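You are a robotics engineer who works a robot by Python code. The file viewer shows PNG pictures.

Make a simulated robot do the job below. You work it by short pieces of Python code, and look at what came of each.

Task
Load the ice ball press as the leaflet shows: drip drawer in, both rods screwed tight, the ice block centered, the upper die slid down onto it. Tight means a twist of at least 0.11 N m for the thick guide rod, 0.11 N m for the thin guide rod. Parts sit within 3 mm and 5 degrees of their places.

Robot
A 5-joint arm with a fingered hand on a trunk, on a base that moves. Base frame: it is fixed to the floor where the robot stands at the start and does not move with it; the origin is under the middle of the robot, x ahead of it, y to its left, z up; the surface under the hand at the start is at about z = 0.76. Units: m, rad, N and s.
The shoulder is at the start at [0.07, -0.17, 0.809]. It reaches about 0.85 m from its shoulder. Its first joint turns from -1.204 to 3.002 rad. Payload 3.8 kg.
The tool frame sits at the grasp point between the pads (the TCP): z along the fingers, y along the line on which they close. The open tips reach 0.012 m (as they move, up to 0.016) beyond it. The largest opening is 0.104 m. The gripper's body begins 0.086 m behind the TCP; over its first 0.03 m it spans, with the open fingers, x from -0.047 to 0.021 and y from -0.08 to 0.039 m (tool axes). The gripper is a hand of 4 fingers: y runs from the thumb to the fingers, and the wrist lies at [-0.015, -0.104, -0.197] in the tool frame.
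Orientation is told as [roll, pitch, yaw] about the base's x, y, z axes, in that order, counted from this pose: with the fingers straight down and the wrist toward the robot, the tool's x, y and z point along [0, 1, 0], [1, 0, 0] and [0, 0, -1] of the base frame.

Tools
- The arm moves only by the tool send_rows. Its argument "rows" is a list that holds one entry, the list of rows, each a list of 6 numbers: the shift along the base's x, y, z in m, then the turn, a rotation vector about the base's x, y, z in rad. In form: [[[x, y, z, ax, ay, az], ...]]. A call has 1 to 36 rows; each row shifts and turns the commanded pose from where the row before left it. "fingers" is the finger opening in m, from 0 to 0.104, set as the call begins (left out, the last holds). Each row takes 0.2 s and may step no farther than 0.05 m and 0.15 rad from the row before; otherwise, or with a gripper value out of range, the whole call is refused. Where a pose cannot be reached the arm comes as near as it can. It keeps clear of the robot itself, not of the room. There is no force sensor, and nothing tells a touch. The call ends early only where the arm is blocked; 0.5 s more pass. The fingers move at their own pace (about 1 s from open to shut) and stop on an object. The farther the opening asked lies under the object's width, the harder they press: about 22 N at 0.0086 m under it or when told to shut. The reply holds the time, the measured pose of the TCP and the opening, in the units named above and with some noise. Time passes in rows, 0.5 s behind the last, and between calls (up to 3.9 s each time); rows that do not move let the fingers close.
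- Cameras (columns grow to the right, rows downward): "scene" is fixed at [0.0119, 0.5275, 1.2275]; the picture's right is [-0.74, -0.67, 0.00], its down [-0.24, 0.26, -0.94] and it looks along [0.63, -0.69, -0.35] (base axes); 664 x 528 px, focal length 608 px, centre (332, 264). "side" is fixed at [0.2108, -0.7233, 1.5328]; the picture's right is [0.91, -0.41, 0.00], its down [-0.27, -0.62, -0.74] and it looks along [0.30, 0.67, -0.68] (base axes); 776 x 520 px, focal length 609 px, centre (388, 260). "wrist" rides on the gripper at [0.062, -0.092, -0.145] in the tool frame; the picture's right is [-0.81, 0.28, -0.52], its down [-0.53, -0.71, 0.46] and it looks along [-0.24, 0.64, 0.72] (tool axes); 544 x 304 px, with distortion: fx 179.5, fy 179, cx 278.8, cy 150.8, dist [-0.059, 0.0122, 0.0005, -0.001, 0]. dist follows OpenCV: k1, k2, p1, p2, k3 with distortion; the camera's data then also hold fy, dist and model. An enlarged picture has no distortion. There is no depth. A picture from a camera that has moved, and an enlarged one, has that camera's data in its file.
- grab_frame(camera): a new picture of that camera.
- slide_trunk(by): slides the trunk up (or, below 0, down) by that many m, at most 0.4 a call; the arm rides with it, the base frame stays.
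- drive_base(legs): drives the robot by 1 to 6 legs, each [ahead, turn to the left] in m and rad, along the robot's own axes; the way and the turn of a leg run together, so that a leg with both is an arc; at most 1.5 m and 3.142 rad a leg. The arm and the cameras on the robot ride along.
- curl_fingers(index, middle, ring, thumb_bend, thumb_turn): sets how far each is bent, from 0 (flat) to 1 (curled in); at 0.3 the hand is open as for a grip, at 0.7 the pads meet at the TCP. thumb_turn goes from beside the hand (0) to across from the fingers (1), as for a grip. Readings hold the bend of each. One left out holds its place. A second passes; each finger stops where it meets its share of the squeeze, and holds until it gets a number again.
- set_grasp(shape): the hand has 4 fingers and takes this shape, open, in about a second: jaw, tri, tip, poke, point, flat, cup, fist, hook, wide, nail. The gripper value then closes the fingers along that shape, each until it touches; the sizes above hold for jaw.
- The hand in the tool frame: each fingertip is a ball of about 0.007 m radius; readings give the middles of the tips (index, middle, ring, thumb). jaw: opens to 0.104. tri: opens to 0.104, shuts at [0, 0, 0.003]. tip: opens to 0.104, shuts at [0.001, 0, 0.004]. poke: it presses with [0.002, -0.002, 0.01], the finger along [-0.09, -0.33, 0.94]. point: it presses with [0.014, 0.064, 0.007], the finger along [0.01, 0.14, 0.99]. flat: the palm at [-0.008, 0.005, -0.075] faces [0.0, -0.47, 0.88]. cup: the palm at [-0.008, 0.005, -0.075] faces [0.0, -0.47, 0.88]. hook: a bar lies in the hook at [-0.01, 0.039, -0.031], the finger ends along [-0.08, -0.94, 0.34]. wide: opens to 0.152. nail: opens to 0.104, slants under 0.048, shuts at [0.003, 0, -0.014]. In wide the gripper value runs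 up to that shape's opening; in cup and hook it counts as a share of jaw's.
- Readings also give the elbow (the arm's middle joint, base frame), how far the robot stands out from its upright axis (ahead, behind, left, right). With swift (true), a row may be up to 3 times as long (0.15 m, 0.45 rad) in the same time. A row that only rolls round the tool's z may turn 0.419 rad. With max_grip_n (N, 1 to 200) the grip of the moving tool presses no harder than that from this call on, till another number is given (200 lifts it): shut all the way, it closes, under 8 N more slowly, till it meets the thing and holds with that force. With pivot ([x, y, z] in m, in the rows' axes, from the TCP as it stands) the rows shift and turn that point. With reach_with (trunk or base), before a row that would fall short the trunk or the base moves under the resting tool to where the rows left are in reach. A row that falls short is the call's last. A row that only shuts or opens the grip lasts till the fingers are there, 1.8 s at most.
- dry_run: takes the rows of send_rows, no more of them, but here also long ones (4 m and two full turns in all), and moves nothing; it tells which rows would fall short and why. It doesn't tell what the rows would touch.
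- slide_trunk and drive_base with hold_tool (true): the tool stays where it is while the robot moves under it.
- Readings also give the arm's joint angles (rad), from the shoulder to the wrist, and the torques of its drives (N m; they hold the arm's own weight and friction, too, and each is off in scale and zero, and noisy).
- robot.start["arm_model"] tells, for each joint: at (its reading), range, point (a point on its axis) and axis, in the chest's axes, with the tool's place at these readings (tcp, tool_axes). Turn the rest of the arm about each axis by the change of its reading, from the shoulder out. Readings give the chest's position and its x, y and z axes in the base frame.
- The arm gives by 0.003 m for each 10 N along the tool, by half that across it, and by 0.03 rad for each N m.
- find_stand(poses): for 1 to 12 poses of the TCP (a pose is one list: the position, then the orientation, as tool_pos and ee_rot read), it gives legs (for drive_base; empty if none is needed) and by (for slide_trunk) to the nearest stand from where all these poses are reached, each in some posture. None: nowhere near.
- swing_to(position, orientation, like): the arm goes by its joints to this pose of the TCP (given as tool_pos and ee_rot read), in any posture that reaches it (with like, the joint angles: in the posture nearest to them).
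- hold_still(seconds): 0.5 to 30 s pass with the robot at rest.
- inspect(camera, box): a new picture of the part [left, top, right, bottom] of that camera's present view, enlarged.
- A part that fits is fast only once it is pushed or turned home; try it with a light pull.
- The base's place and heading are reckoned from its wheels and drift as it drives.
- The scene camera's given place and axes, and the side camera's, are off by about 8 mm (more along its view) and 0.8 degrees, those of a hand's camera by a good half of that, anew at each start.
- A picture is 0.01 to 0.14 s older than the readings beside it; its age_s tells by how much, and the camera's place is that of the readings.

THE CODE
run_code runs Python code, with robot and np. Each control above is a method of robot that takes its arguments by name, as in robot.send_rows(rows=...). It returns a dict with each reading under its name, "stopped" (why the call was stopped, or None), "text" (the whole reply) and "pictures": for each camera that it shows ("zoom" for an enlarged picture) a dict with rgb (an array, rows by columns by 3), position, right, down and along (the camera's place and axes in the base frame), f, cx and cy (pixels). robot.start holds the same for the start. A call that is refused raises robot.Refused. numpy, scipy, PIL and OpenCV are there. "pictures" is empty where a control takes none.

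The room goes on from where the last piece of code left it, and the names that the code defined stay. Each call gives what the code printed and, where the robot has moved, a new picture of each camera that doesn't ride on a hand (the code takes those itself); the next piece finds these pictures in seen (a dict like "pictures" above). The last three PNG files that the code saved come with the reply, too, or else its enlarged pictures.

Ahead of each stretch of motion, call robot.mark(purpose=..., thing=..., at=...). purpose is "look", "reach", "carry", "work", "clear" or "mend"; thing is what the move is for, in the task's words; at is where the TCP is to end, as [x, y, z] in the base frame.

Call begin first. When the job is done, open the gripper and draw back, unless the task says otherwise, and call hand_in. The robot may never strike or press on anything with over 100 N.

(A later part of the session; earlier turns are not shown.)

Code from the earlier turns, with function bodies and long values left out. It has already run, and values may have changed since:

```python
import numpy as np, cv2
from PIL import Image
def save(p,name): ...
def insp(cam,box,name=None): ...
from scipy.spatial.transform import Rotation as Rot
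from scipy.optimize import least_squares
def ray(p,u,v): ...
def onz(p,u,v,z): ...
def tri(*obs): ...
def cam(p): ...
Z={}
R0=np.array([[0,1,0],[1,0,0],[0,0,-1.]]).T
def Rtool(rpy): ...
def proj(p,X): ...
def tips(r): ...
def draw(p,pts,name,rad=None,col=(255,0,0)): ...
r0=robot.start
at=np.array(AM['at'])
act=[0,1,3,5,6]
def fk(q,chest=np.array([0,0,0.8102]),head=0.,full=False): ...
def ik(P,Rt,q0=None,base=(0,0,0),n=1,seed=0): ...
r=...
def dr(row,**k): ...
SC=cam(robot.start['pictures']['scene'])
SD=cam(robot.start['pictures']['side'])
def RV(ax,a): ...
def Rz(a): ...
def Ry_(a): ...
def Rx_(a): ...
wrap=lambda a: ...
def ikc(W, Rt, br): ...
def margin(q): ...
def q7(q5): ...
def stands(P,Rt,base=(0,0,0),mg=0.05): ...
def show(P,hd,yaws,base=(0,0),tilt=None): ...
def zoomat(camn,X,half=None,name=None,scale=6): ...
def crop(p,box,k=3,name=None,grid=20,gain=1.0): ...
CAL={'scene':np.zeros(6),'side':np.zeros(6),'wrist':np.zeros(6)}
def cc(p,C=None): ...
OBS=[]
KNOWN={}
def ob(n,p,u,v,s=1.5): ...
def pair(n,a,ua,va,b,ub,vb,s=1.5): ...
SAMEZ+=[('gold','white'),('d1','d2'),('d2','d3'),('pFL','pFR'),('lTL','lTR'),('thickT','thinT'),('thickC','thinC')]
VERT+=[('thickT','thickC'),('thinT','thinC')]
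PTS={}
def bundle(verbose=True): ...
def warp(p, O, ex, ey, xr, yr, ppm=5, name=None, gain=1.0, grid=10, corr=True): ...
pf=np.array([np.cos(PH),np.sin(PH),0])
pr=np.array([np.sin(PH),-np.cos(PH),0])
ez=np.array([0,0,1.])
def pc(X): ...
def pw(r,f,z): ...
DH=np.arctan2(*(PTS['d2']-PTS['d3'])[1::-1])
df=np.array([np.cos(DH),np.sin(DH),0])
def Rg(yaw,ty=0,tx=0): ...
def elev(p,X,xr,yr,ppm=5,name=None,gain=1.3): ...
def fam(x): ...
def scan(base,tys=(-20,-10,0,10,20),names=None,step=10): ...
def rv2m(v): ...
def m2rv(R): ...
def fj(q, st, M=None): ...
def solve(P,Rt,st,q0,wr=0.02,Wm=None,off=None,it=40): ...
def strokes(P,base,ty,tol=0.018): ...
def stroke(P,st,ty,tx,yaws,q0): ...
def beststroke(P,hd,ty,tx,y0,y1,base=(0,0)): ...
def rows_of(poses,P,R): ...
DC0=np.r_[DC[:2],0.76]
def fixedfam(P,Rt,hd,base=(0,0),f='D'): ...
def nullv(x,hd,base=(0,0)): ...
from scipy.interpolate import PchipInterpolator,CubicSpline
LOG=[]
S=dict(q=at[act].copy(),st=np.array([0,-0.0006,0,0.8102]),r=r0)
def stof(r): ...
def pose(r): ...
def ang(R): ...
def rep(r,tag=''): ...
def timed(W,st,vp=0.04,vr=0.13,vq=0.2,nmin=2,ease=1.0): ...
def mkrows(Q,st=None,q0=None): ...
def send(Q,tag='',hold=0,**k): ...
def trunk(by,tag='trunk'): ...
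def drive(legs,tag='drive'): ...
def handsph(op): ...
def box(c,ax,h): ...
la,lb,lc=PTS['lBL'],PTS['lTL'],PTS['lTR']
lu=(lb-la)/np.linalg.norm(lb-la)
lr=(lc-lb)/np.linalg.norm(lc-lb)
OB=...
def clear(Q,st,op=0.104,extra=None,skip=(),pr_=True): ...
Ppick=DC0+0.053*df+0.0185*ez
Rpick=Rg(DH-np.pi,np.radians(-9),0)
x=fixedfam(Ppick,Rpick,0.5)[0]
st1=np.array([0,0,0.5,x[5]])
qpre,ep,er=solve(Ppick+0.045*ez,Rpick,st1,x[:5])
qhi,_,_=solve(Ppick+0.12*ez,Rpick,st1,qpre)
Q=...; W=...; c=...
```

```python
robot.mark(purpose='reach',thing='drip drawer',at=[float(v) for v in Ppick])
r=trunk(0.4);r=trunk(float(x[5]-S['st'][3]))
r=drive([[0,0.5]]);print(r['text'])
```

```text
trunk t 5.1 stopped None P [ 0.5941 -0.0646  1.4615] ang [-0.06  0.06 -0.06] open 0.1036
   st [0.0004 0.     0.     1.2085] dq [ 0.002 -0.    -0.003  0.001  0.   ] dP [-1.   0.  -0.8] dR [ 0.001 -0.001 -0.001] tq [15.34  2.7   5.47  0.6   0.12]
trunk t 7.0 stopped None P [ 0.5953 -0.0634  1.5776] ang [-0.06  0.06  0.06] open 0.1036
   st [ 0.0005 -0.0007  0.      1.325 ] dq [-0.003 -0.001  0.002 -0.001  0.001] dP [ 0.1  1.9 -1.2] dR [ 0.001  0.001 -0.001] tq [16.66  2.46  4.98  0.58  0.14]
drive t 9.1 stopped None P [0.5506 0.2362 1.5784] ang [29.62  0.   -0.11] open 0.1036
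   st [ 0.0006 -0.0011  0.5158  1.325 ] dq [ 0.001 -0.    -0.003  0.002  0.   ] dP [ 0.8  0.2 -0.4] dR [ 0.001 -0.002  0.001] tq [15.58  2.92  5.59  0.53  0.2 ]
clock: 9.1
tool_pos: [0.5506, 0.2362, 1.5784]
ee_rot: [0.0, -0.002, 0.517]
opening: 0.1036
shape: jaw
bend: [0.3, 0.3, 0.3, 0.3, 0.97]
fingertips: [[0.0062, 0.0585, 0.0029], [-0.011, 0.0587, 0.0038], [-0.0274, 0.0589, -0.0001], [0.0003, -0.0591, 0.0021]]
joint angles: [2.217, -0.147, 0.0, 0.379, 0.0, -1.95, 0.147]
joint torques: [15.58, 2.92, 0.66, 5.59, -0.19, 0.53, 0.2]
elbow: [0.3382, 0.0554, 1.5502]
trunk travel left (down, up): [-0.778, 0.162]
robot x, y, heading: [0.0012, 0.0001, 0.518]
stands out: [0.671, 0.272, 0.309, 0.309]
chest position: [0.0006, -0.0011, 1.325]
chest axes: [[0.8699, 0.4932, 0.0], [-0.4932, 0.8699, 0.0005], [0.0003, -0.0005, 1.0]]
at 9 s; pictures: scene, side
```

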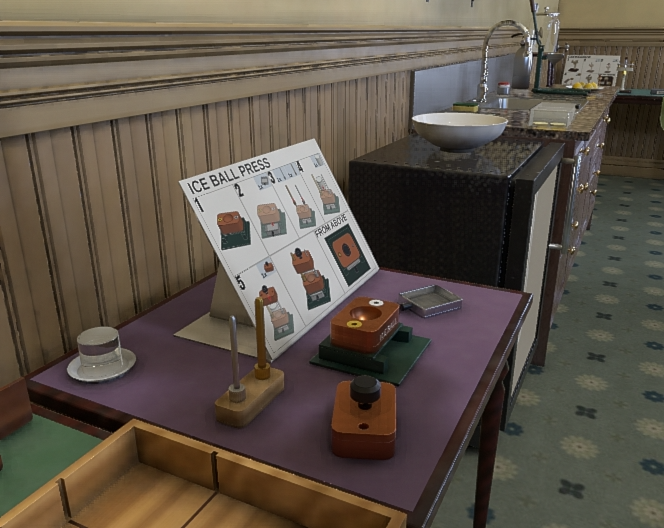

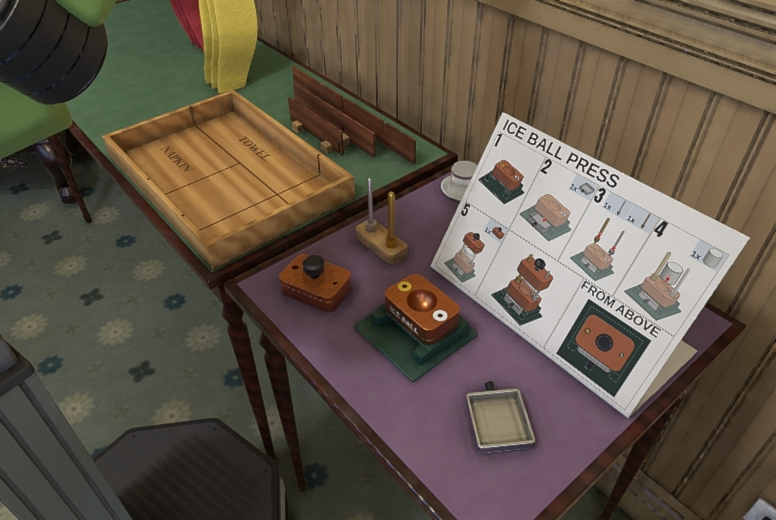

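```python
Z['side_die2']=zoomat('side',[0.41,0.026,0.80]);Z['side_rods2']=zoomat('side',[0.56,0.08,0.84],scale=5);Z['side_press2']=zoomat('side',[0.53,-0.135,0.80])
Z['side_base1']=insp('side',[100,390,320,520]);Z['side_base1']['cam']='side'
S['st']=np.array([0.0005,-0.0008,0.5162,1.325])
qg,ep,er=solve(Ppick,Rpick,S['st'],x[:5]);print(qg,er)
qpre,ep,er=solve(Ppick+0.045*ez,Rpick,S['st'],qg);print(qpre,er)
W=[S['q'],np.array([0.85,0.62,1.4,-1.9,1.45]),np.array([0.38,0.63,1.14,-1.92,1.92]),qpre]
Q=timed(W,S['st'],vp=0.046,vr=0.14);print(len(Q));c=clear(Q,S['st'],op=0.05)
print(robot.dry_run(rows=[mkrows(Q)])['text'])
assert min(v[0] for v in c.values())>0.035
r=rep(robot.set_grasp(shape='tri'),'tri');print(r['bend'],r['fingertips'])
r=send(Q,'pre',fingers=0.044);print(r['bend'],r['fingertips'])
```

```text
[ 0.407   0.5753  0.7751 -1.7105  1.9716] [-0.0185  0.0095  0.0019]
[ 0.3629  0.6117  0.9766 -1.8975  1.9557] [-0.0613  0.0282  0.0078]
26
{'table': (0.049, 25, 12), 'leaf': (0.05, 25, 19), 'press': (0.068, 23, 12), 'rails': (0.072, 25, 12)}
every row is in reach
fingertips at the last pose, as now bent (base frame): [[0.562, -0.348, 0.824], [0.546, -0.344, 0.825], [0.53, -0.339, 0.832], [0.592, -0.235, 0.818]]
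tri t 10.0 stopped None P [0.5504 0.2365 1.5785] ang [29.45  0.    0.  ] open 0.1022
   st [ 0.0003 -0.0006  0.5151  1.325 ] dq [ 0.001 -0.    -0.003  0.002  0.   ] dP [ 0.7  0.4 -0.3] dR [ 0.     0.    -0.001] tq [16.4   2.21  4.97  0.65  0.12]
[0.31, 0.3, 0.92, 0.3, 0.97] [[0.008, 0.0583, 0.0034], [-0.0094, 0.0593, 0.0038], [-0.0244, -0.008, -0.051], [0.0003, -0.0591, 0.0021]]
pre t 15.9 stopped None P [ 0.5763 -0.2924  0.8225] ang [-108.39   -9.32   -3.83] open 0.0432
   st [ 0.0006 -0.0007  0.5152  1.325 ] dq [ 0.002 -0.001 -0.003  0.004  0.002] dP [ 1.8 -0.  -1. ] dR [ 0.    -0.002 -0.002] tq [10.44 11.54  5.36 -0.57  0.09]
[0.53, 0.53, 0.95, 0.53, 1.0] [[0.0073, 0.0297, 0.0037], [-0.0088, 0.0293, 0.0042], [-0.0252, -0.0068, -0.055], [-0.0009, -0.0303, 0.0035]]
at 16 s; pictures: scene, side, 098_zoom.png, 099_zoom.png, 100_zoom.png
```

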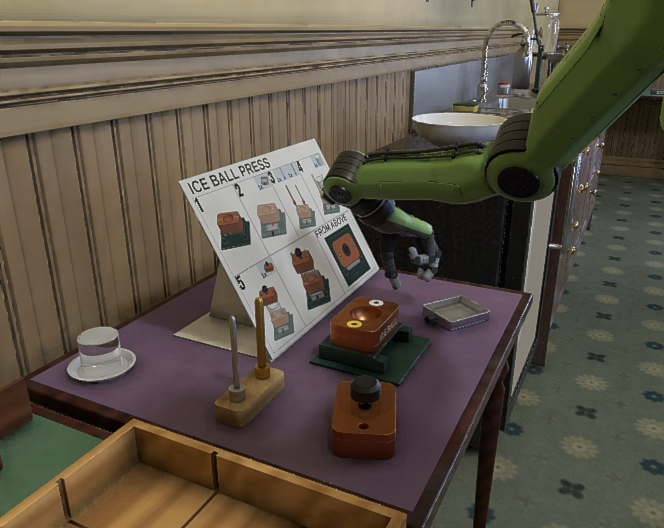

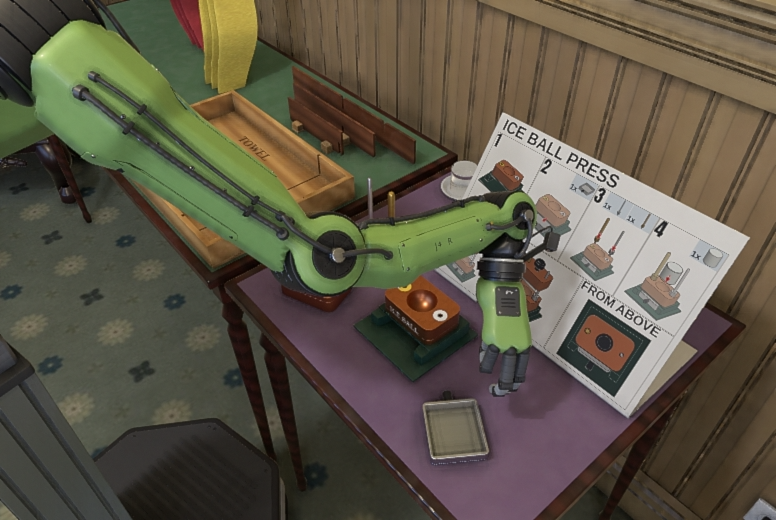

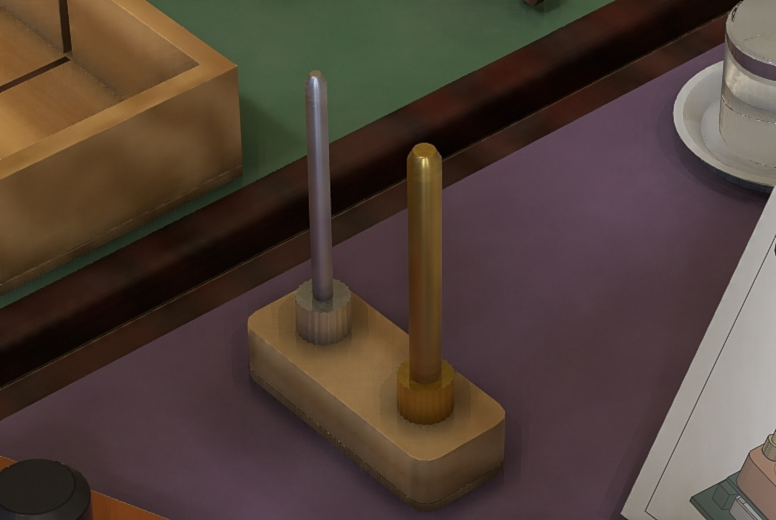

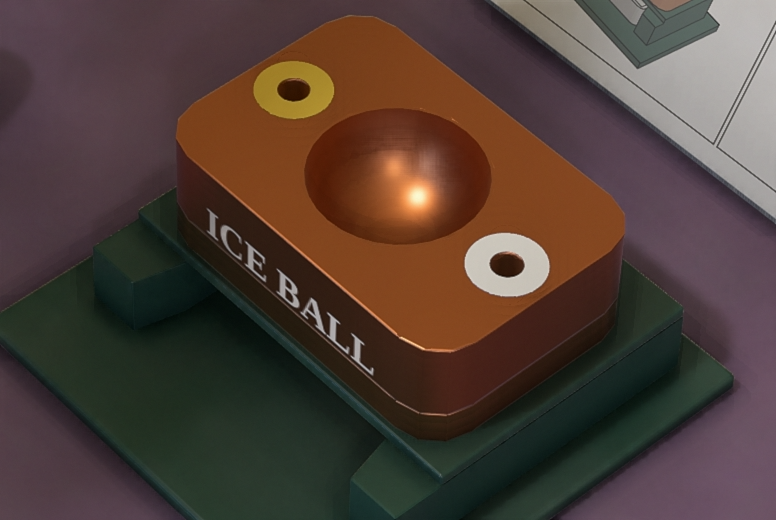

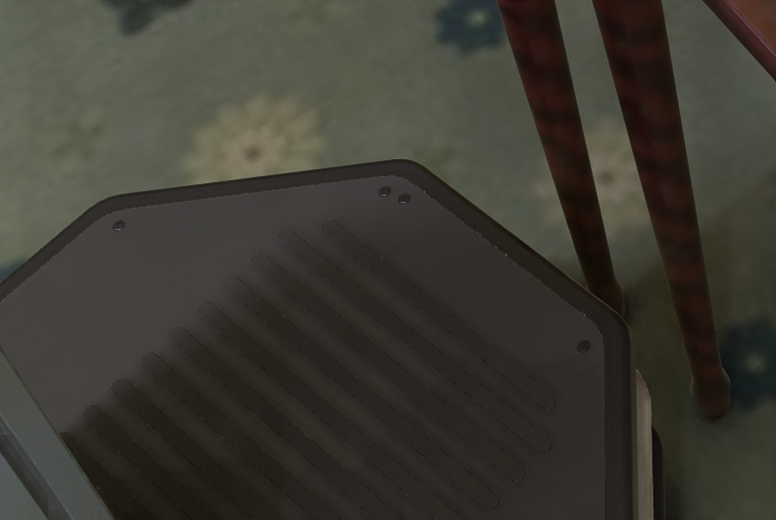

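```python
r1=S['r'];T1=tips(r1)
Xn=onz(cc(SD),455,428,0.779);print(Xn)
Z['side_d2']=zoomat('side',(Xn+T1[0])/2,scale=5);Z['scene_d2']=zoomat('scene',(Xn+T1[3])/2,scale=5)
draw(cc(Z['side_d2']),T1,'a.png',0.007);draw(cc(Z['scene_d2']),T1,'b.png',0.007)
def wz(X,name=None,scale=3):
    wv=robot.grab_frame(camera='wrist')['pictures']['wrist'];wv['cam']='wrist'
    u,v=proj(wv,X)[0];w_,h_=544/scale/2,304/scale/2
    u=min(max(u,w_),544-w_);v=min(max(v,h_),304-h_)
    p=insp('wrist',[float(u-w_),float(v-h_),float(u+w_),float(v+h_)]);p['cam']='wrist'
    if name:Image.fromarray(p['rgb']).resize((1088,608),Image.LANCZOS).save(name)
    return p,wv
Z['w1'],Z['w1full']=wz(Xn)
Image.fromarray(Z['w1full']['rgb']).resize((1088,608),Image.LANCZOS).save('c.png')
```

```text
[ 0.4914 -0.3318  0.779 ]
at 16 s; pictures: a.png, b.png, c.png
```

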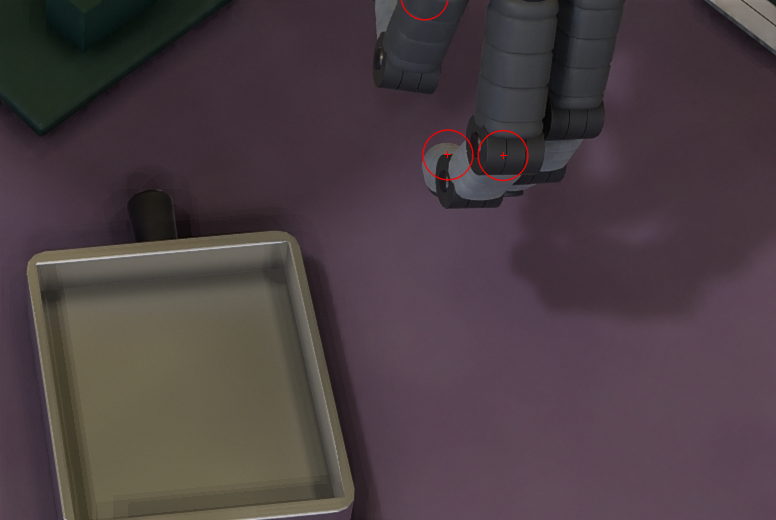

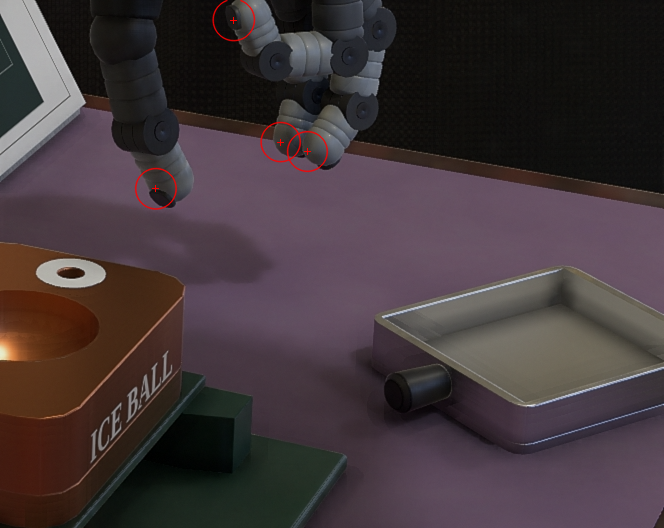

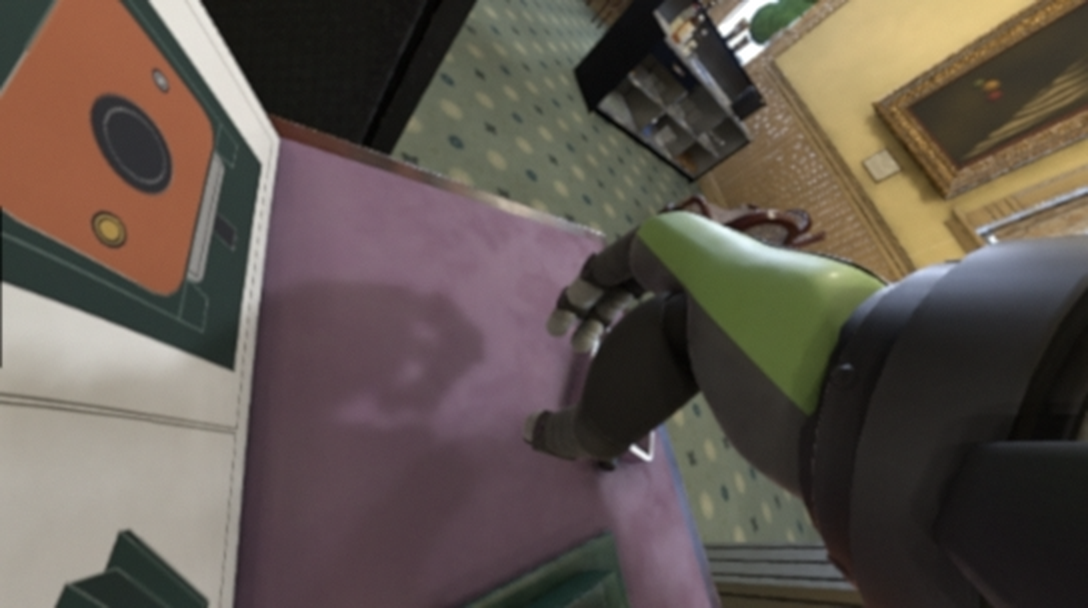

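```python
Z['scene_t1']=zoomat('scene',T1[[0,1,3]].mean(0));Z['side_t1']=zoomat('side',T1[[0,1]].mean(0))
Z['side_d3']=zoomat('side',Xn+0.01*df);Z['scene_d3']=zoomat('scene',Xn+0.01*df)
A=crop(Z['scene_t1'],(160,180,480,340),3,None,gain=1.7);B=crop(Z['side_t1'],(300,200,460,360),3,None,gain=1.7)
Image.fromarray(np.hstack([A,B])).save('a.png')
save(Z['side_d3'],'b.png');save(Z['scene_d3'],'c.png')
print(proj(cc(Z['scene_t1']),T1),proj(cc(Z['side_t1']),T1))
```

```text
[[356.8507 219.7269]
 [388.9573 231.0347]
 [300.6443  73.2739]
 [207.1654 275.7215]] [[407.8866 259.5344]
 [341.8088 258.7465]
 [301.9343 -31.6435]
 [313.832   68.2855]]
at 16 s; pictures: a.png, b.png, c.png
```

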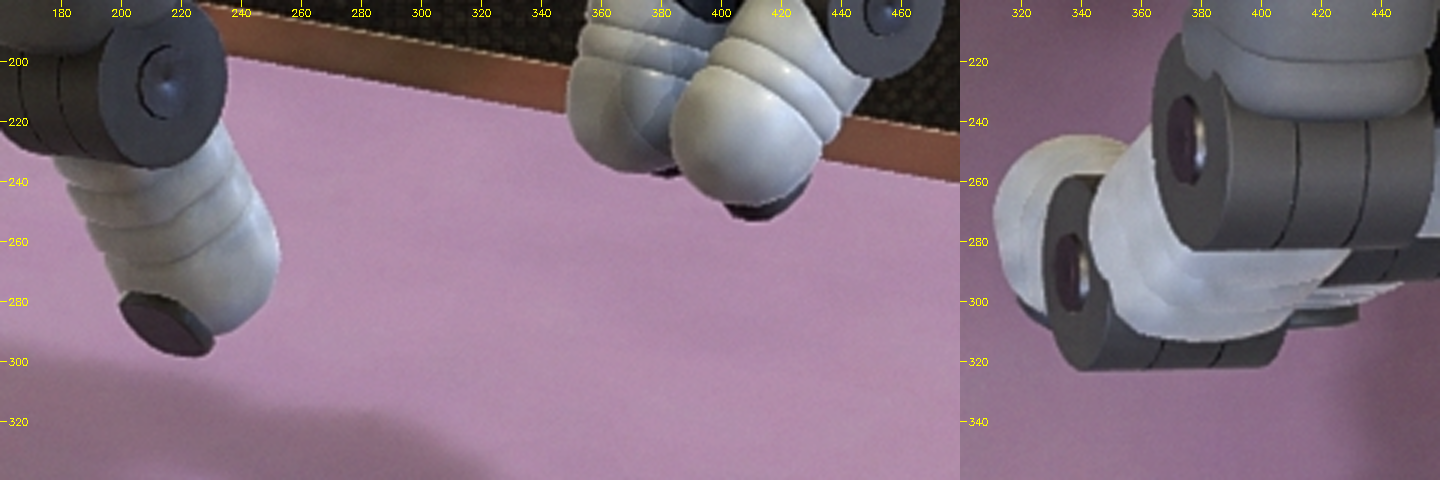

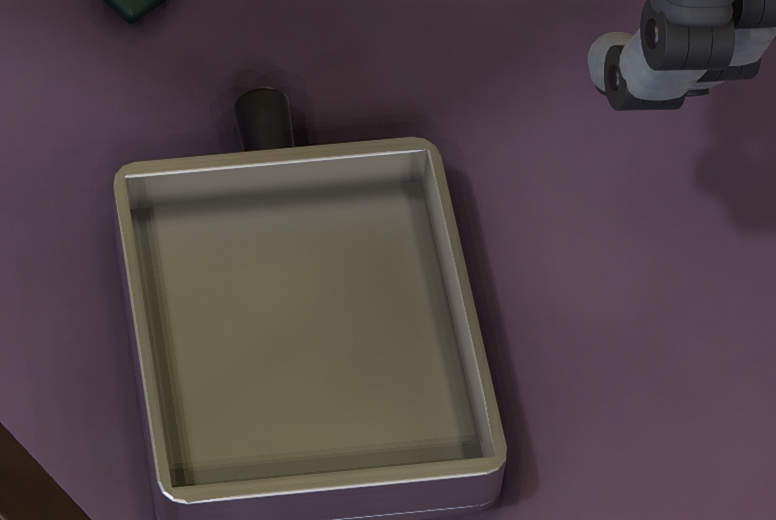

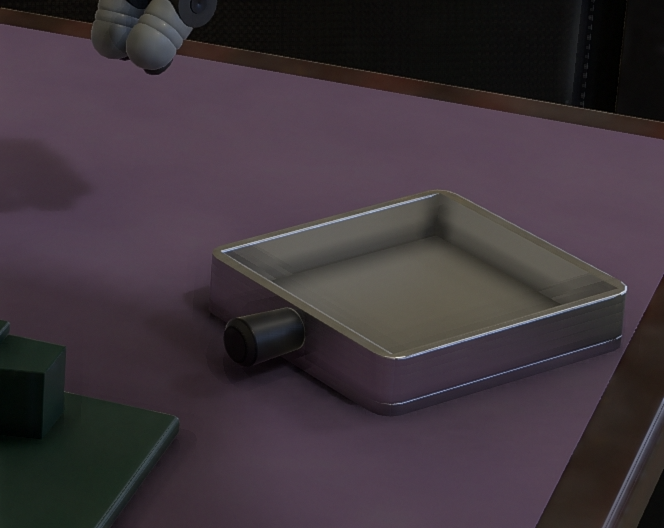

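```python
DRIFT={0:np.zeros(3)};STAND=1;DRIFT[1]=np.zeros(3)
def D2W(X,k,D=None):
    d=(D or DRIFT)[k];return np.array(X)@Rz(d[2]).T+[d[0],d[1],0]
def cc(p,C=None,D=None):
    c=(C or CAL)[p['cam']];B=np.array([p['right'],p['down'],p['along']],float).T
    U,_,Vt=np.linalg.svd(B);B=U@Vt
    q=cam(p);q['position']=np.array(p['position'])+B@c[:3]
    B=B@rv2m(c[3:])
    if p['cam']=='wrist':
        k=p.get('stand',0);q['position']=D2W(q['position'],k,D);B=Rz((D or DRIFT)[k][2])@B
    q['right'],q['down'],q['along']=B.T
    if 'rgb' in p:q['rgb']=p['rgb']
    return q
def bundle(show=()):
    names=sorted({o[0] for o in OBS});idx={n:i for i,n in enumerate(names)}
    X0=[PTS[n] if n in PTS else KNOWN[n][0] if n in KNOWN else tri(*[(cc(o[1]),o[2],o[3]) for o in OBS if o[0]==n])[0] for n in names]
    cams=['scene','side','wrist'];ks=[k for k in DRIFT if k];n0=18+3*len(ks)
    def un(x): return {c:x[6*i:6*i+6] for i,c in enumerate(cams)},{0:np.zeros(3),**{k:x[18+3*i:21+3*i] for i,k in enumerate(ks)}},x[n0:].reshape(-1,3)
    def f(x):
        C,D,X=un(x);r=[]
        for n,p,u,v,s in OBS: r+=list((proj(cc(p,C,D),X[idx[n]])[0]-[u,v])/s)
        for c in cams:
            k=0.55 if c=='wrist' else 1;r+=list(C[c]/(k*np.array([.005,.005,.008,.008,.008,.008])))
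        for k in ks: r+=list((D[k]-D[k-1])/[.0015,.0015,.01])
        for n,kn in KNOWN.items():
            if n in idx:r+=list((X[idx[n]]-D2W(kn[0],kn[2] if len(kn)>2 else 0,D))/kn[1])
        for a,b in SAMEZ:r.append((X[idx[a],2]-X[idx[b],2])/0.0004)
        for a,b in VERT:r+=list((X[idx[a],:2]-X[idx[b],:2])/0.001)
        return np.array(r)
    s=least_squares(f,np.r_[np.concatenate([CAL[c] for c in cams]+[DRIFT[k] for k in ks]),np.ravel(X0)],loss='soft_l1',f_scale=2,x_scale=0.001,max_nfev=15)
    C,D,X=un(s.x.copy());CAL.update(C);DRIFT.update(D)
    for n in names:PTS[n]=X[idx[n]]
    print(CAL,DRIFT)
    for n in show:print(n,PTS[n],[np.round(s.fun[2*j:2*j+2],1).tolist() for j,o in enumerate(OBS) if o[0]==n],(1000*(PTS[n]-D2W(KNOWN[n][0],KNOWN[n][2] if len(KNOWN[n])>2 else 0))).round(1) if n in KNOWN else '')
def WST():
    s=S['st'];p=D2W([s[0],s[1],s[3]],STAND);return np.array([p[0],p[1],s[2]+DRIFT[STAND][2],s[3]])
for i,n in[(0,'i1'),(1,'m1'),(3,'t1')]:KNOWN[n]=(T1[i],0.001,1)
ob('i1',Z['scene_t1'],373,212.5,2);ob('m1',Z['scene_t1'],408,223,2);ob('t1',Z['scene_t1'],223.5,264,4);ob('m1',Z['side_t1'],338.5,272.5,2)
pair('e1',Z['side_d3'],125,177,Z['scene_d3'],392,357,2);pair('e2',Z['side_d3'],426,150,Z['scene_d3'],221,251,2);pair('e3',Z['side_d3'],494,457,Z['scene_d3'],442,193,2)
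SAMEZ+=[('e1','e2'),('e2','e3'),('e1','d1')]
bundle(['i1','m1','t1','e1','e2','e3','gold','white','thickT','thinT','pFL'])
print('knob end',tri((cc(Z['scene_d3']),236,343),(cc(Z['side_d3']),261,104)))
```

```text
{'scene': array([ 0.0106, -0.0018, -0.0024, -0.0086, -0.0071,  0.0005]), 'side': array([-0.0008, -0.0052, -0.0033, -0.0068,  0.0047,  0.0045]), 'wrist': array([ 0.0019, -0.0036, -0.0044,  0.0003,  0.0028,  0.0065])} {0: array([0., 0., 0.]), 1: array([ 0.0002, -0.0004, -0.0078])}
i1 [ 0.5716 -0.3276  0.8198] [[0.3, 0.2]] [0.5 0.2 0.2]
m1 [ 0.5553 -0.3226  0.8217] [[1.1, 1.3], [1.0, -1.3]] [-0.8 -0.3 -0. ]
t1 [ 0.5825 -0.2684  0.8178] [[0.2, 0.7]] [ 0.3 -0.1  0.5]
e1 [ 0.4482 -0.2782  0.7757] [[-2.9, 2.0], [-6.9, -3.7]] 
e2 [ 0.519  -0.302   0.7756] [[-1.9, 2.3], [-6.5, -2.2]] 
e3 [ 0.493  -0.3798  0.7756] [[-1.7, 1.7], [-7.4, -2.0]] 
gold [ 0.526  -0.0921  0.8253] [[0.8, -0.8], [0.4, 0.6], [-0.0, 0.6]] 
white [ 0.5493 -0.1728  0.8253] [[0.7, -1.0], [0.8, 0.5], [-0.3, 0.1]] 
thickT [0.5676 0.0529 0.9032] [[-0.1, 0.8], [-0.3, -0.1]] 
thinT [0.5509 0.1102 0.9031] [[-0.2, 0.6], [-0.1, -0.5], [-0.1, -0.7]] 
pFL [ 0.4364 -0.0854  0.7635] [[0.6, -1.1], [0.7, 0.2]] 
knob end (array([ 0.4901, -0.2696,  0.7682]), [np.float64(2.4), np.float64(2.4)])
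at 16 s; pictures: none, as the robot has not moved
```

```python
def full(p,u,v):
    c={'scene':SC,'side':SD}[p['cam']];return np.array([(u-p['cx'])*c['f']/p['f']+c['cx'],(v-p['cy'])*c['f']/p['f']+c['cy']])
print(full(Z['scene_d2'],520,405),full(Z['scene_d3'],392,357),full(Z['side_d2'],37,264),full(Z['side_d3'],125,177))
for k in('scene_d2','scene_d3','side_d2','side_d3','scene_t1','side_t1','scene_drawer'):print(k,{a:b for a,b in cam(Z[k]).items() if a in('f','cx','cy','age_s','position')})
a=zoomat('scene',Xn+0.01*df,name='a.png');b=zoomat('side',Xn+0.01*df,name='b.png')
print(np.abs(a['rgb'].astype(int)-Z['scene_d3']['rgb']).mean(),np.abs(b['rgb'].astype(int)-Z['side_d3']['rgb']).mean())
c=insp('side',[345,260,485,390],'c.png');print(cam(c))
```

```text
[466.0956 329.0979] [466.9537 329.1012] [412.1016 407.9097] [411.9477 407.9224]
scene_d2 {'position': array([0.0119, 0.5275, 1.2275]), 'f': 3040.1, 'cx': -150.5, 'cy': 79.5, 'age_s': 0.081}
scene_d3 {'position': array([0.0119, 0.5275, 1.2275]), 'f': 3647.0, 'cx': -417.5, 'cy': -33.5, 'age_s': 0.081}
side_d2 {'position': array([ 0.2108, -0.7233,  1.5328]), 'f': 3045.8, 'cx': -83.5, 'cy': -475.5, 'age_s': 0.114}
side_d3 {'position': array([ 0.2108, -0.7233,  1.5328]), 'f': 3653.0, 'cx': -18.6, 'cy': -710.0, 'age_s': 0.114}
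scene_t1 {'position': array([0.0119, 0.5275, 1.2275]), 'f': 3648.1, 'cx': -160.0, 'cy': 145.2, 'age_s': 0.081}
side_t1 {'position': array([ 0.2108, -0.7233,  1.5328]), 'f': 3653.0, 'cx': -295.0, 'cy': -496.8, 'age_s': 0.114}
scene_drawer {'position': array([0.0119, 0.5275, 1.2275]), 'f': 4749.7, 'cx': -453.1, 'cy': -36.8, 'age_s': 0.056}
0.7991853778751369 0.7996365318530267
{'position': array([ 0.2108, -0.7233,  1.5328]), 'right': array([ 0.9137, -0.4065,  0.    ]), 'down': array([-0.2749, -0.6178, -0.7367]), 'along': array([ 0.2995,  0.6731, -0.6762]), 'f': 2436.6, 'cx': 280.0, 'cy': 0.0, 'age_s': 0.114}
at 16 s; pictures: a.png, b.png, c.png
```

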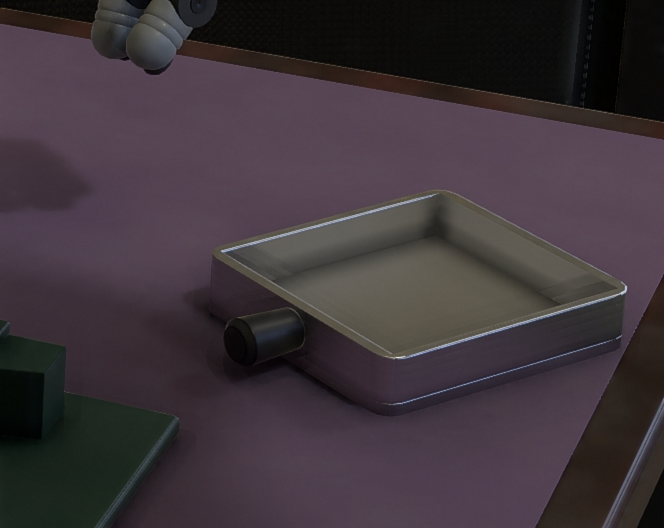

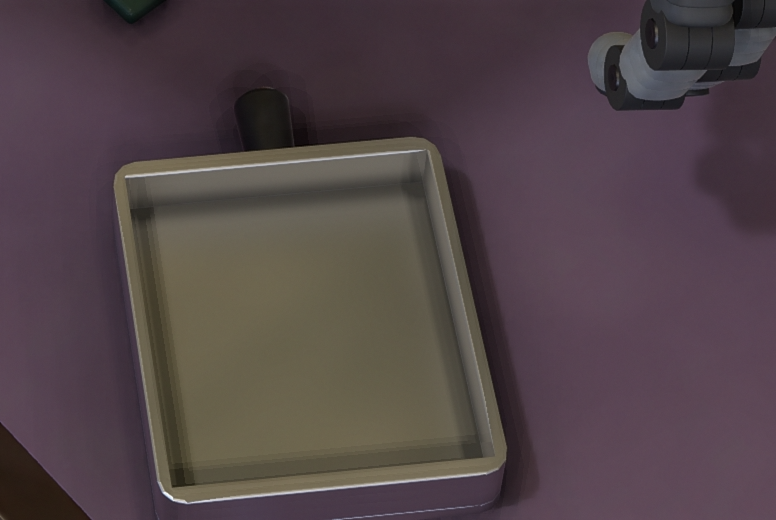

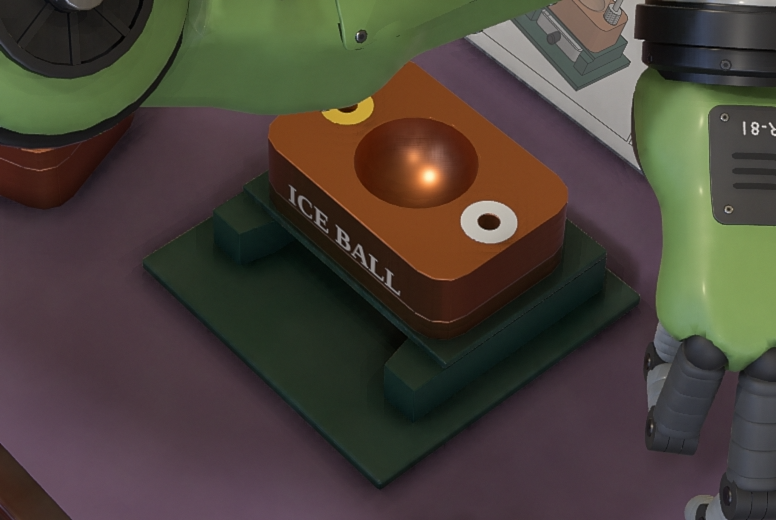

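```python
r=rep(robot.hold_still(seconds=0.5),'wait')
Z['side_d4']=zoomat('side',Xn+0.01*df-0.01*pf,name='b.png');Z['scene_d4']=zoomat('scene',Xn+0.01*df-0.01*pf,name='a.png')
```

```text
wait t 16.6 stopped None P [ 0.5764 -0.2925  0.8229] ang [-108.39   -9.32   -3.83] open 0.0432
   st [ 0.0004 -0.0008  0.5152  1.325 ] dq [ 0.002  0.001 -0.001  0.004  0.001] dP [ 2.1 -0.  -0.6] dR [ 0.    -0.002 -0.002] tq [10.52 11.52  4.97 -0.48  0.12]
at 17 s; pictures: scene, side, b.png, a.png
```

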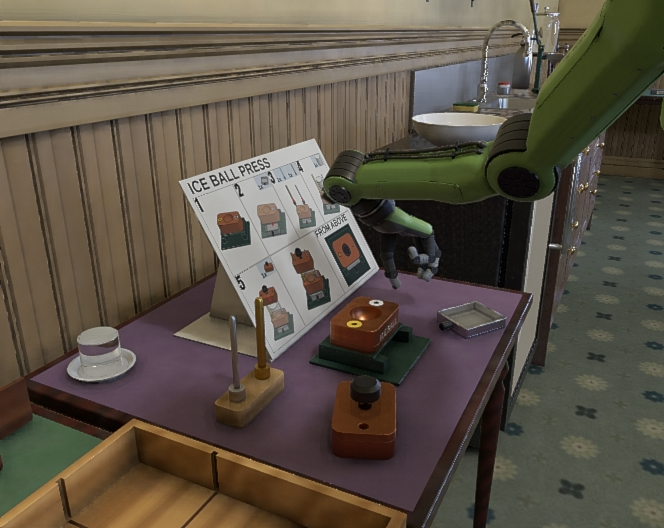

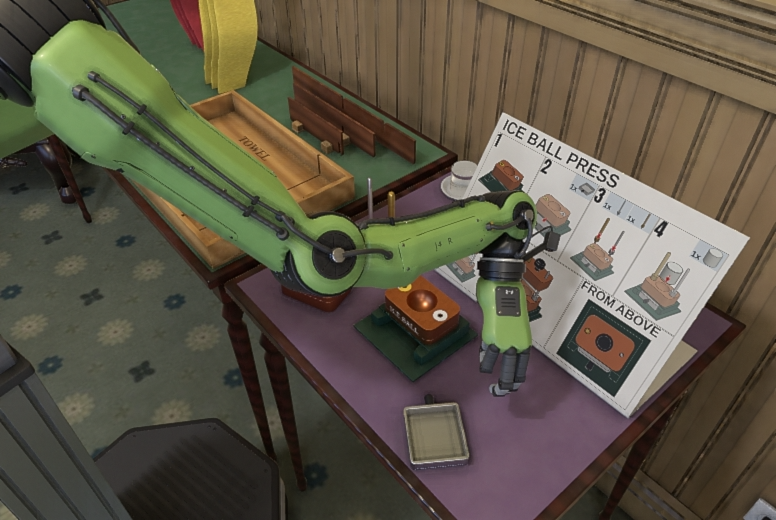

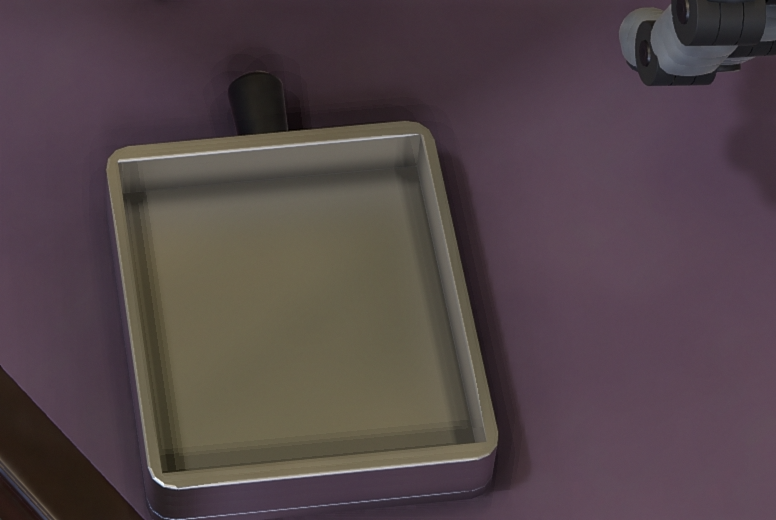

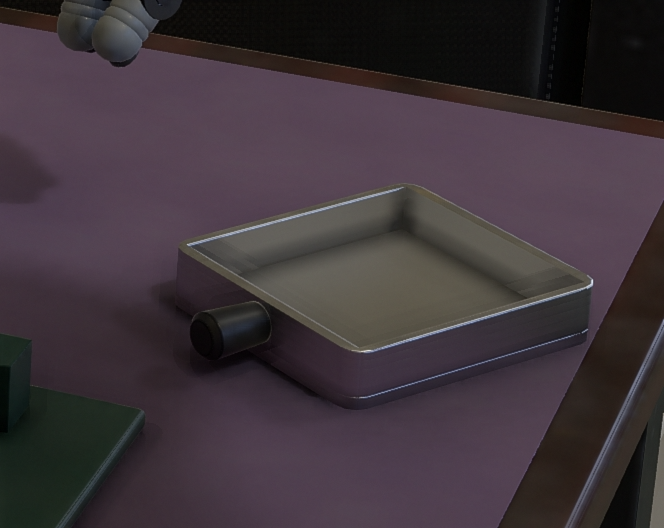

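```python
OBS[:]=[o for o in OBS if o[0] not in('e1','e2','e3')]
for n in('e1','e2','e3'):PTS.pop(n)
pair('e1',Z['side_d4'],118,161,Z['scene_d4'],359,350,2.5);pair('e2',Z['side_d4'],419,134,Z['scene_d4'],187,244,2);pair('e3',Z['side_d4'],485,442,Z['scene_d4'],408,186,2)
bundle(['i1','m1','t1','e1','e2','e3','d1','gold','white','thickT','thinT','pFL'])
print('knob end',tri((cc(Z['scene_d4']),203,336),(cc(Z['side_d4']),255,88)))
e4=onz(cc(Z['side_d4']),164,471,PTS['e1'][2]);E=[PTS['e1'],PTS['e2'],PTS['e3'],e4]
DC=np.mean(E,0);v=(E[0]-E[3])+(E[1]-E[2]);u=(E[1]-E[0])+(E[2]-E[3]);print(np.degrees([np.arctan2(v[1],v[0]),np.arctan2(u[1],u[0])+np.pi/2]),np.linalg.norm(v)/2,np.linalg.norm(u)/2,DC)
DH=(np.arctan2(v[1],v[0])+np.arctan2(u[1],u[0])+np.pi/2)/2
df=np.array([np.cos(DH),np.sin(DH),0]);drr=np.array([np.sin(DH),-np.cos(DH),0]);DC0=np.r_[DC[:2],0.76]
Ppick=DC0+0.053*df+0.018*ez;ws=WST();print(ws)
for ty,tx in((-9,0),(-11,4),(-9,-4),(-13,8)):
    Rk=Rg(DH-np.pi,np.radians(ty),np.radians(-tx))
    print(ty,tx,[y.round(3) for y in fixedfam(Ppick,Rk,ws[2])],solve(Ppick,Rk,ws,S['q']))
```

```text
{'scene': array([ 0.0069,  0.0002, -0.0054, -0.0068, -0.0031,  0.0034]), 'side': array([ 0.0033, -0.0024, -0.0014, -0.0036,  0.0004,  0.0038]), 'wrist': array([ 0.0016, -0.0042, -0.0052,  0.0004,  0.0022,  0.0068])} {0: array([0., 0., 0.]), 1: array([-0.0003, -0.0001, -0.0083])}
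i1 [ 0.5707 -0.3277  0.8196] [[0.1, 0.0]] [ 0.2  0.1 -0. ]
m1 [ 0.555  -0.3224  0.822 ] [[-0.2, 0.2], [0.2, -0.0]] [-0.5 -0.1  0.3]
t1 [ 0.5818 -0.2684  0.8176] [[0.1, 0.6]] [ 0.2 -0.1  0.4]
e1 [ 0.4412 -0.2755  0.7763] [[-0.2, -0.2], [0.1, -0.8]] 
e2 [ 0.5115 -0.299   0.7765] [[0.3, -0.2], [0.3, 0.6]] 
e3 [ 0.4852 -0.3772  0.7765] [[-0.0, 0.2], [-0.2, 0.2]] 
d1 [ 0.5359 -0.2924  0.7763] [[-0.2, -0.3], [0.1, -0.6]] 
gold [ 0.5259 -0.0913  0.825 ] [[0.2, -0.2], [0.0, 0.1], [-0.0, 0.5]] 
white [ 0.5491 -0.1723  0.825 ] [[-0.0, 0.1], [-0.1, -0.1], [-0.2, 0.2]] 
thickT [0.5676 0.0542 0.9031] [[-0.0, 0.5], [-0.3, 0.0]] 
thinT [0.551  0.1118 0.903 ] [[-0.1, 0.3], [0.1, -0.3], [-0.2, -0.9]] 
pFL [ 0.4364 -0.0842  0.7629] [[0.3, -0.8], [0.5, -0.1]] 
knob end (array([ 0.484 , -0.266 ,  0.7688]), [np.float64(0.4), np.float64(0.4)])
[71.7231 71.3557] 0.08229985028426957 0.07370190442681043 [ 0.4634 -0.3263  0.7764]
[ 0.0002 -0.0009  0.5079  1.325 ]
-9 0 [array([ 0.219,  0.447,  0.727, -1.485,  2.128,  1.435])] (array([ 0.0484,  0.5344,  1.3167, -1.964 ,  2.1338]), array([ 0.    ,  0.0001, -0.    ]), array([-0.1192,  0.0148,  0.0355]))
-11 4 [array([ 0.153,  0.482,  0.983, -1.741,  2.103,  1.385])] (array([ 0.0847,  0.5312,  1.2617, -1.9813,  2.0947]), array([ 0.,  0., -0.]), array([-0.0589,  0.0106,  0.019 ]))
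-9 -4 [array([ 0.376,  0.43 ,  0.334, -1.197,  2.095,  1.469])] (array([ 0.0339,  0.5362,  1.3378, -1.9553,  2.1424]), array([ 0.0001,  0.0001, -0.0001]), array([-0.1846,  0.019 ,  0.0531]))
-13 8 [] (array([ 0.1162,  0.5289,  1.2118, -1.9933,  2.0596]), array([-0., -0.,  0.]), array([ 0.002 , -0.0005, -0.0007]))
at 17 s; pictures: none, as the robot has not moved
```

```python
def sag():
    r=S['r'];return np.array(r['tool_pos'])-fj(S['q'],S['st'])[0]
def vpath(P,R,ws,qend,offs,**k):
    out=[];q=qend
    for o in offs:
        q,ep,er=solve(P+np.array(o),R,ws,q,**k);out.append(q)
    return out
SG=np.array([0.0018,0,-0.0008])
Rpick=Rg(DH-np.pi,np.radians(-10.5),np.radians(-3.5))
Ppick=np.r_[(DC0+0.0528*df-0.001*Rpick[:,0]*-1)[:2],0.7748]
x=fixedfam(Ppick-SG,Rpick,ws[2],ws[:2])[0];print(x)
robot.mark(purpose='reach',thing='drip drawer',at=[float(v) for v in Ppick])
r=trunk(float(x[5]+0.001-S['st'][3]));S['st'][3]=stof(r)[3];ws=WST()
qg,ep,er=solve(Ppick-SG,Rpick,ws,x[:5]);print(qg,er)
V=vpath(Ppick-SG,Rpick,ws,qg,[[0,0,.02],[0,0,.04]])
Q=timed([S['q'],V[1],V[0]],ws,vp=0.03);clear(Q,ws,op=0.044);print(np.array([fj(q,ws)[0] for q in Q]))
r=send(Q,'over')
T2=tips(r);T2w=D2W(T2,STAND)
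Z['scene_t2']=zoomat('scene',T2w[[0,1,3]].mean(0)-0.01*ez);Z['side_t2']=zoomat('side',T2w[[0,1]].mean(0)-0.01*ez)
draw(cc(Z['scene_t2']),T2w,'a.png',0.007);draw(cc(Z['side_t2']),T2w,'b.png',0.007)
print(T2w,[((t-DC0)@drr,(t-DC0)@df) for t in T2w])
```

```text
[ 0.1523  0.4757  0.9646 -1.7115  2.1136  1.3899]
trunk t 17.9 stopped None P [ 0.5749 -0.2932  0.8881] ang [-108.41   -9.32   -3.95] open 0.0432
   st [ 0.0009 -0.0005  0.5152  1.3904] dq [ 0.    -0.001 -0.001  0.004  0.002] dP [ 0.1 -1.  -0.8] dR [-0.002 -0.002 -0.002] tq [10.57 11.76  5.38 -0.61  0.11]
[ 0.1531  0.4752  0.9619 -1.7097  2.1135] [ 0.0005 -0.0001 -0.0002]
{'table': (0.021, 6, 12), 'press': (0.041, 6, 14), 'rails': (0.036, 6, 12)}
[[ 0.5646 -0.2967  0.8828]
 [ 0.5494 -0.2963  0.8711]
 [ 0.5261 -0.295   0.8543]
 [ 0.5028 -0.292   0.8378]
 [ 0.4825 -0.2825  0.8203]
 [ 0.4789 -0.2756  0.8051]
 [ 0.4793 -0.2765  0.7956]]
over t 19.8 stopped None P [ 0.4811 -0.2725  0.7976] ang [-107.81  -10.22   -4.72] open 0.0432
   st [ 0.0007 -0.0005  0.5152  1.3904] dq [-0.002 -0.001  0.004  0.     0.002] dP [-0.7  0.1  2. ] dR [-0.001 -0.002  0.001] tq [ 7.89  9.49  4.4  -0.5   0.11]
[[ 0.4758 -0.3072  0.7951]
 [ 0.4608 -0.3019  0.7974]
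 [ 0.4677 -0.2611  0.8555]
 [ 0.4861 -0.2476  0.7919]] [(np.float64(0.0056445961822399774), np.float64(0.022032719335880697)), (np.float64(-0.010295128972149487), np.float64(0.022342333963237957)), (np.float64(-0.01661413234512912), np.float64(0.06316851534502299)), (np.float64(-0.0034450897568799542), np.float64(0.0818189737570437))]
at 20 s; pictures: scene, side, a.png, b.png
```

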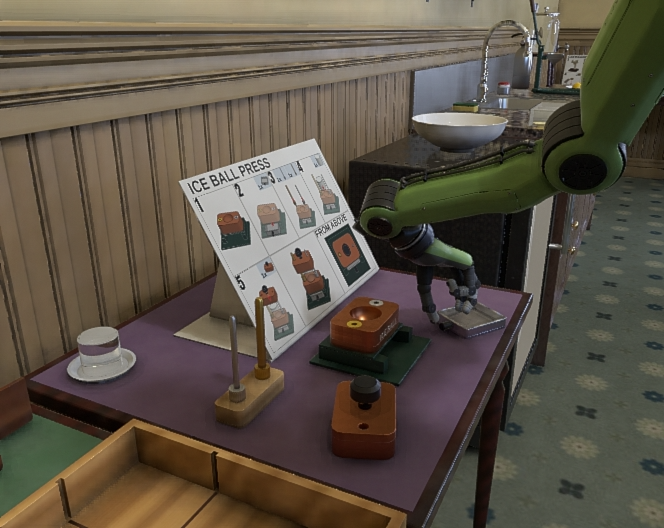

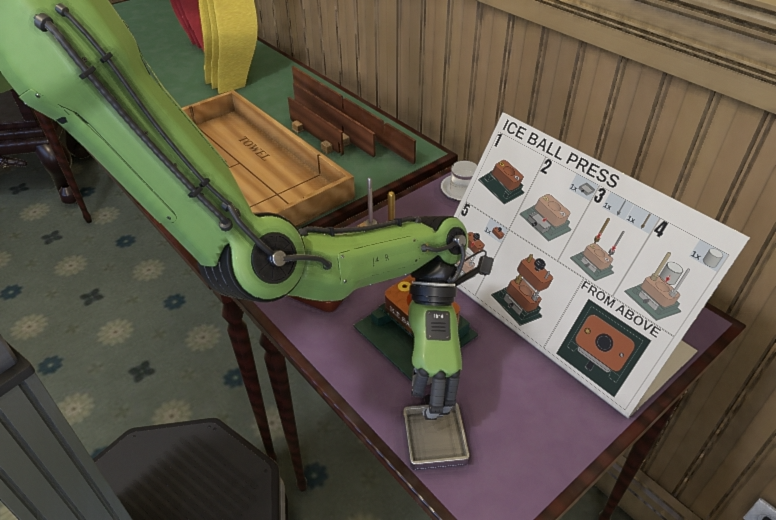

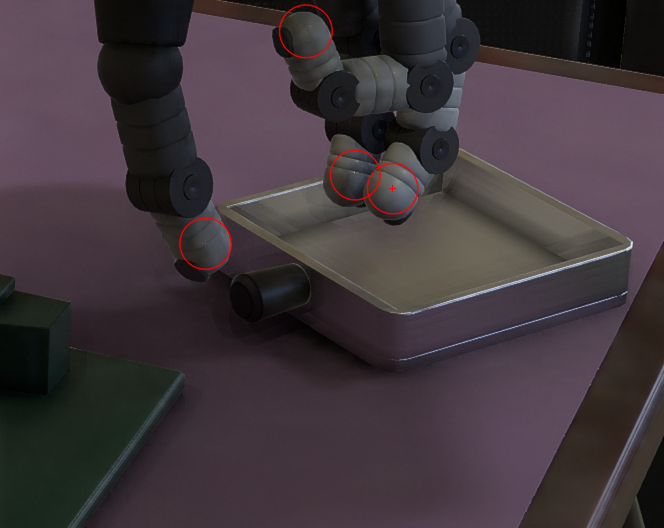

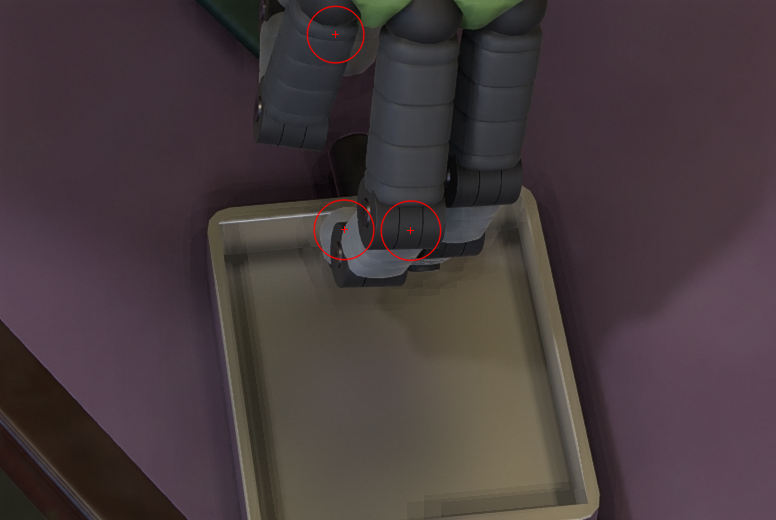

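```python
SG=np.array([0.0008,0,-0.0003])
Ppick=np.r_[(DC0+0.0535*df+0.0008*drr)[:2],0.7748]
qg,ep,er=solve(Ppick-SG,Rpick,ws,qg);print(er)
r=send(timed([S['q'],qg],ws,vp=0.012),'down')
print([(1000*np.array([(t-DC0)@drr,(t-DC0)@df,t[2]])).round(1) for t in D2W(tips(r),STAND)])
r=send([qg],'close',hold=2,fingers=0.0)
T3=D2W(tips(r),STAND);print(r['fingertips'],r['bend'],[(1000*np.array([(t-DC0)@drr,(t-DC0)@df,t[2]])).round(1) for t in T3])
Z['scene_t3']=zoomat('scene',T3[[0,1,3]].mean(0));Z['side_t3']=zoomat('side',DC0+0.02*ez+0.01*df)
draw(cc(Z['scene_t3']),T3,'a.png',0.007);save(Z['side_t3'],'b.png')
```

```text
[ 0.0028 -0.0005 -0.0009]
down t 21.0 stopped None P [ 0.4833 -0.2717  0.7757] ang [-108.22  -10.7    -3.32] open 0.0436
   st [ 0.0004 -0.0002  0.5153  1.3905] dq [ 0.008  0.001 -0.011  0.001 -0.002] dP [ 0.8 -0.2  0.5] dR [ 0.001  0.003 -0.003] tq [ 7.13  8.8   4.21 -0.24  0.13]
[array([  7.1,  23.5, 772.4]), array([ -8.8,  23.9, 774.9]), array([-14.2,  63.4, 833.9]), array([ -1.3,  83.4, 770.7])]
close t 22.7 stopped None P [ 0.4824 -0.2731  0.7772] ang [-108.23  -10.52   -3.44] open 0.0188
   st [-0.0016 -0.0009  0.5152  1.3901] dq [ 0.004  0.002 -0.004 -0.004 -0.   ] dP [ 1.9 -0.8  2.4] dR [-0.002  0.001 -0.003] tq [ 7.29  8.03  3.7  -0.05  0.04]
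[[0.0089, 0.0118, 0.0039], [-0.0095, 0.0126, 0.0032], [-0.0245, -0.006, -0.0565], [0.0004, -0.0229, 0.0029]] [0.65, 0.66, 0.95, 0.59, 1.0] [array([  8.1,  39.7, 772.4]), array([ -9.8,  39. , 776.5]), array([-13.8,  61.2, 836.8]), array([ -0.3,  74.4, 772.9])]
at 23 s; pictures: scene, side, a.png, b.png
```

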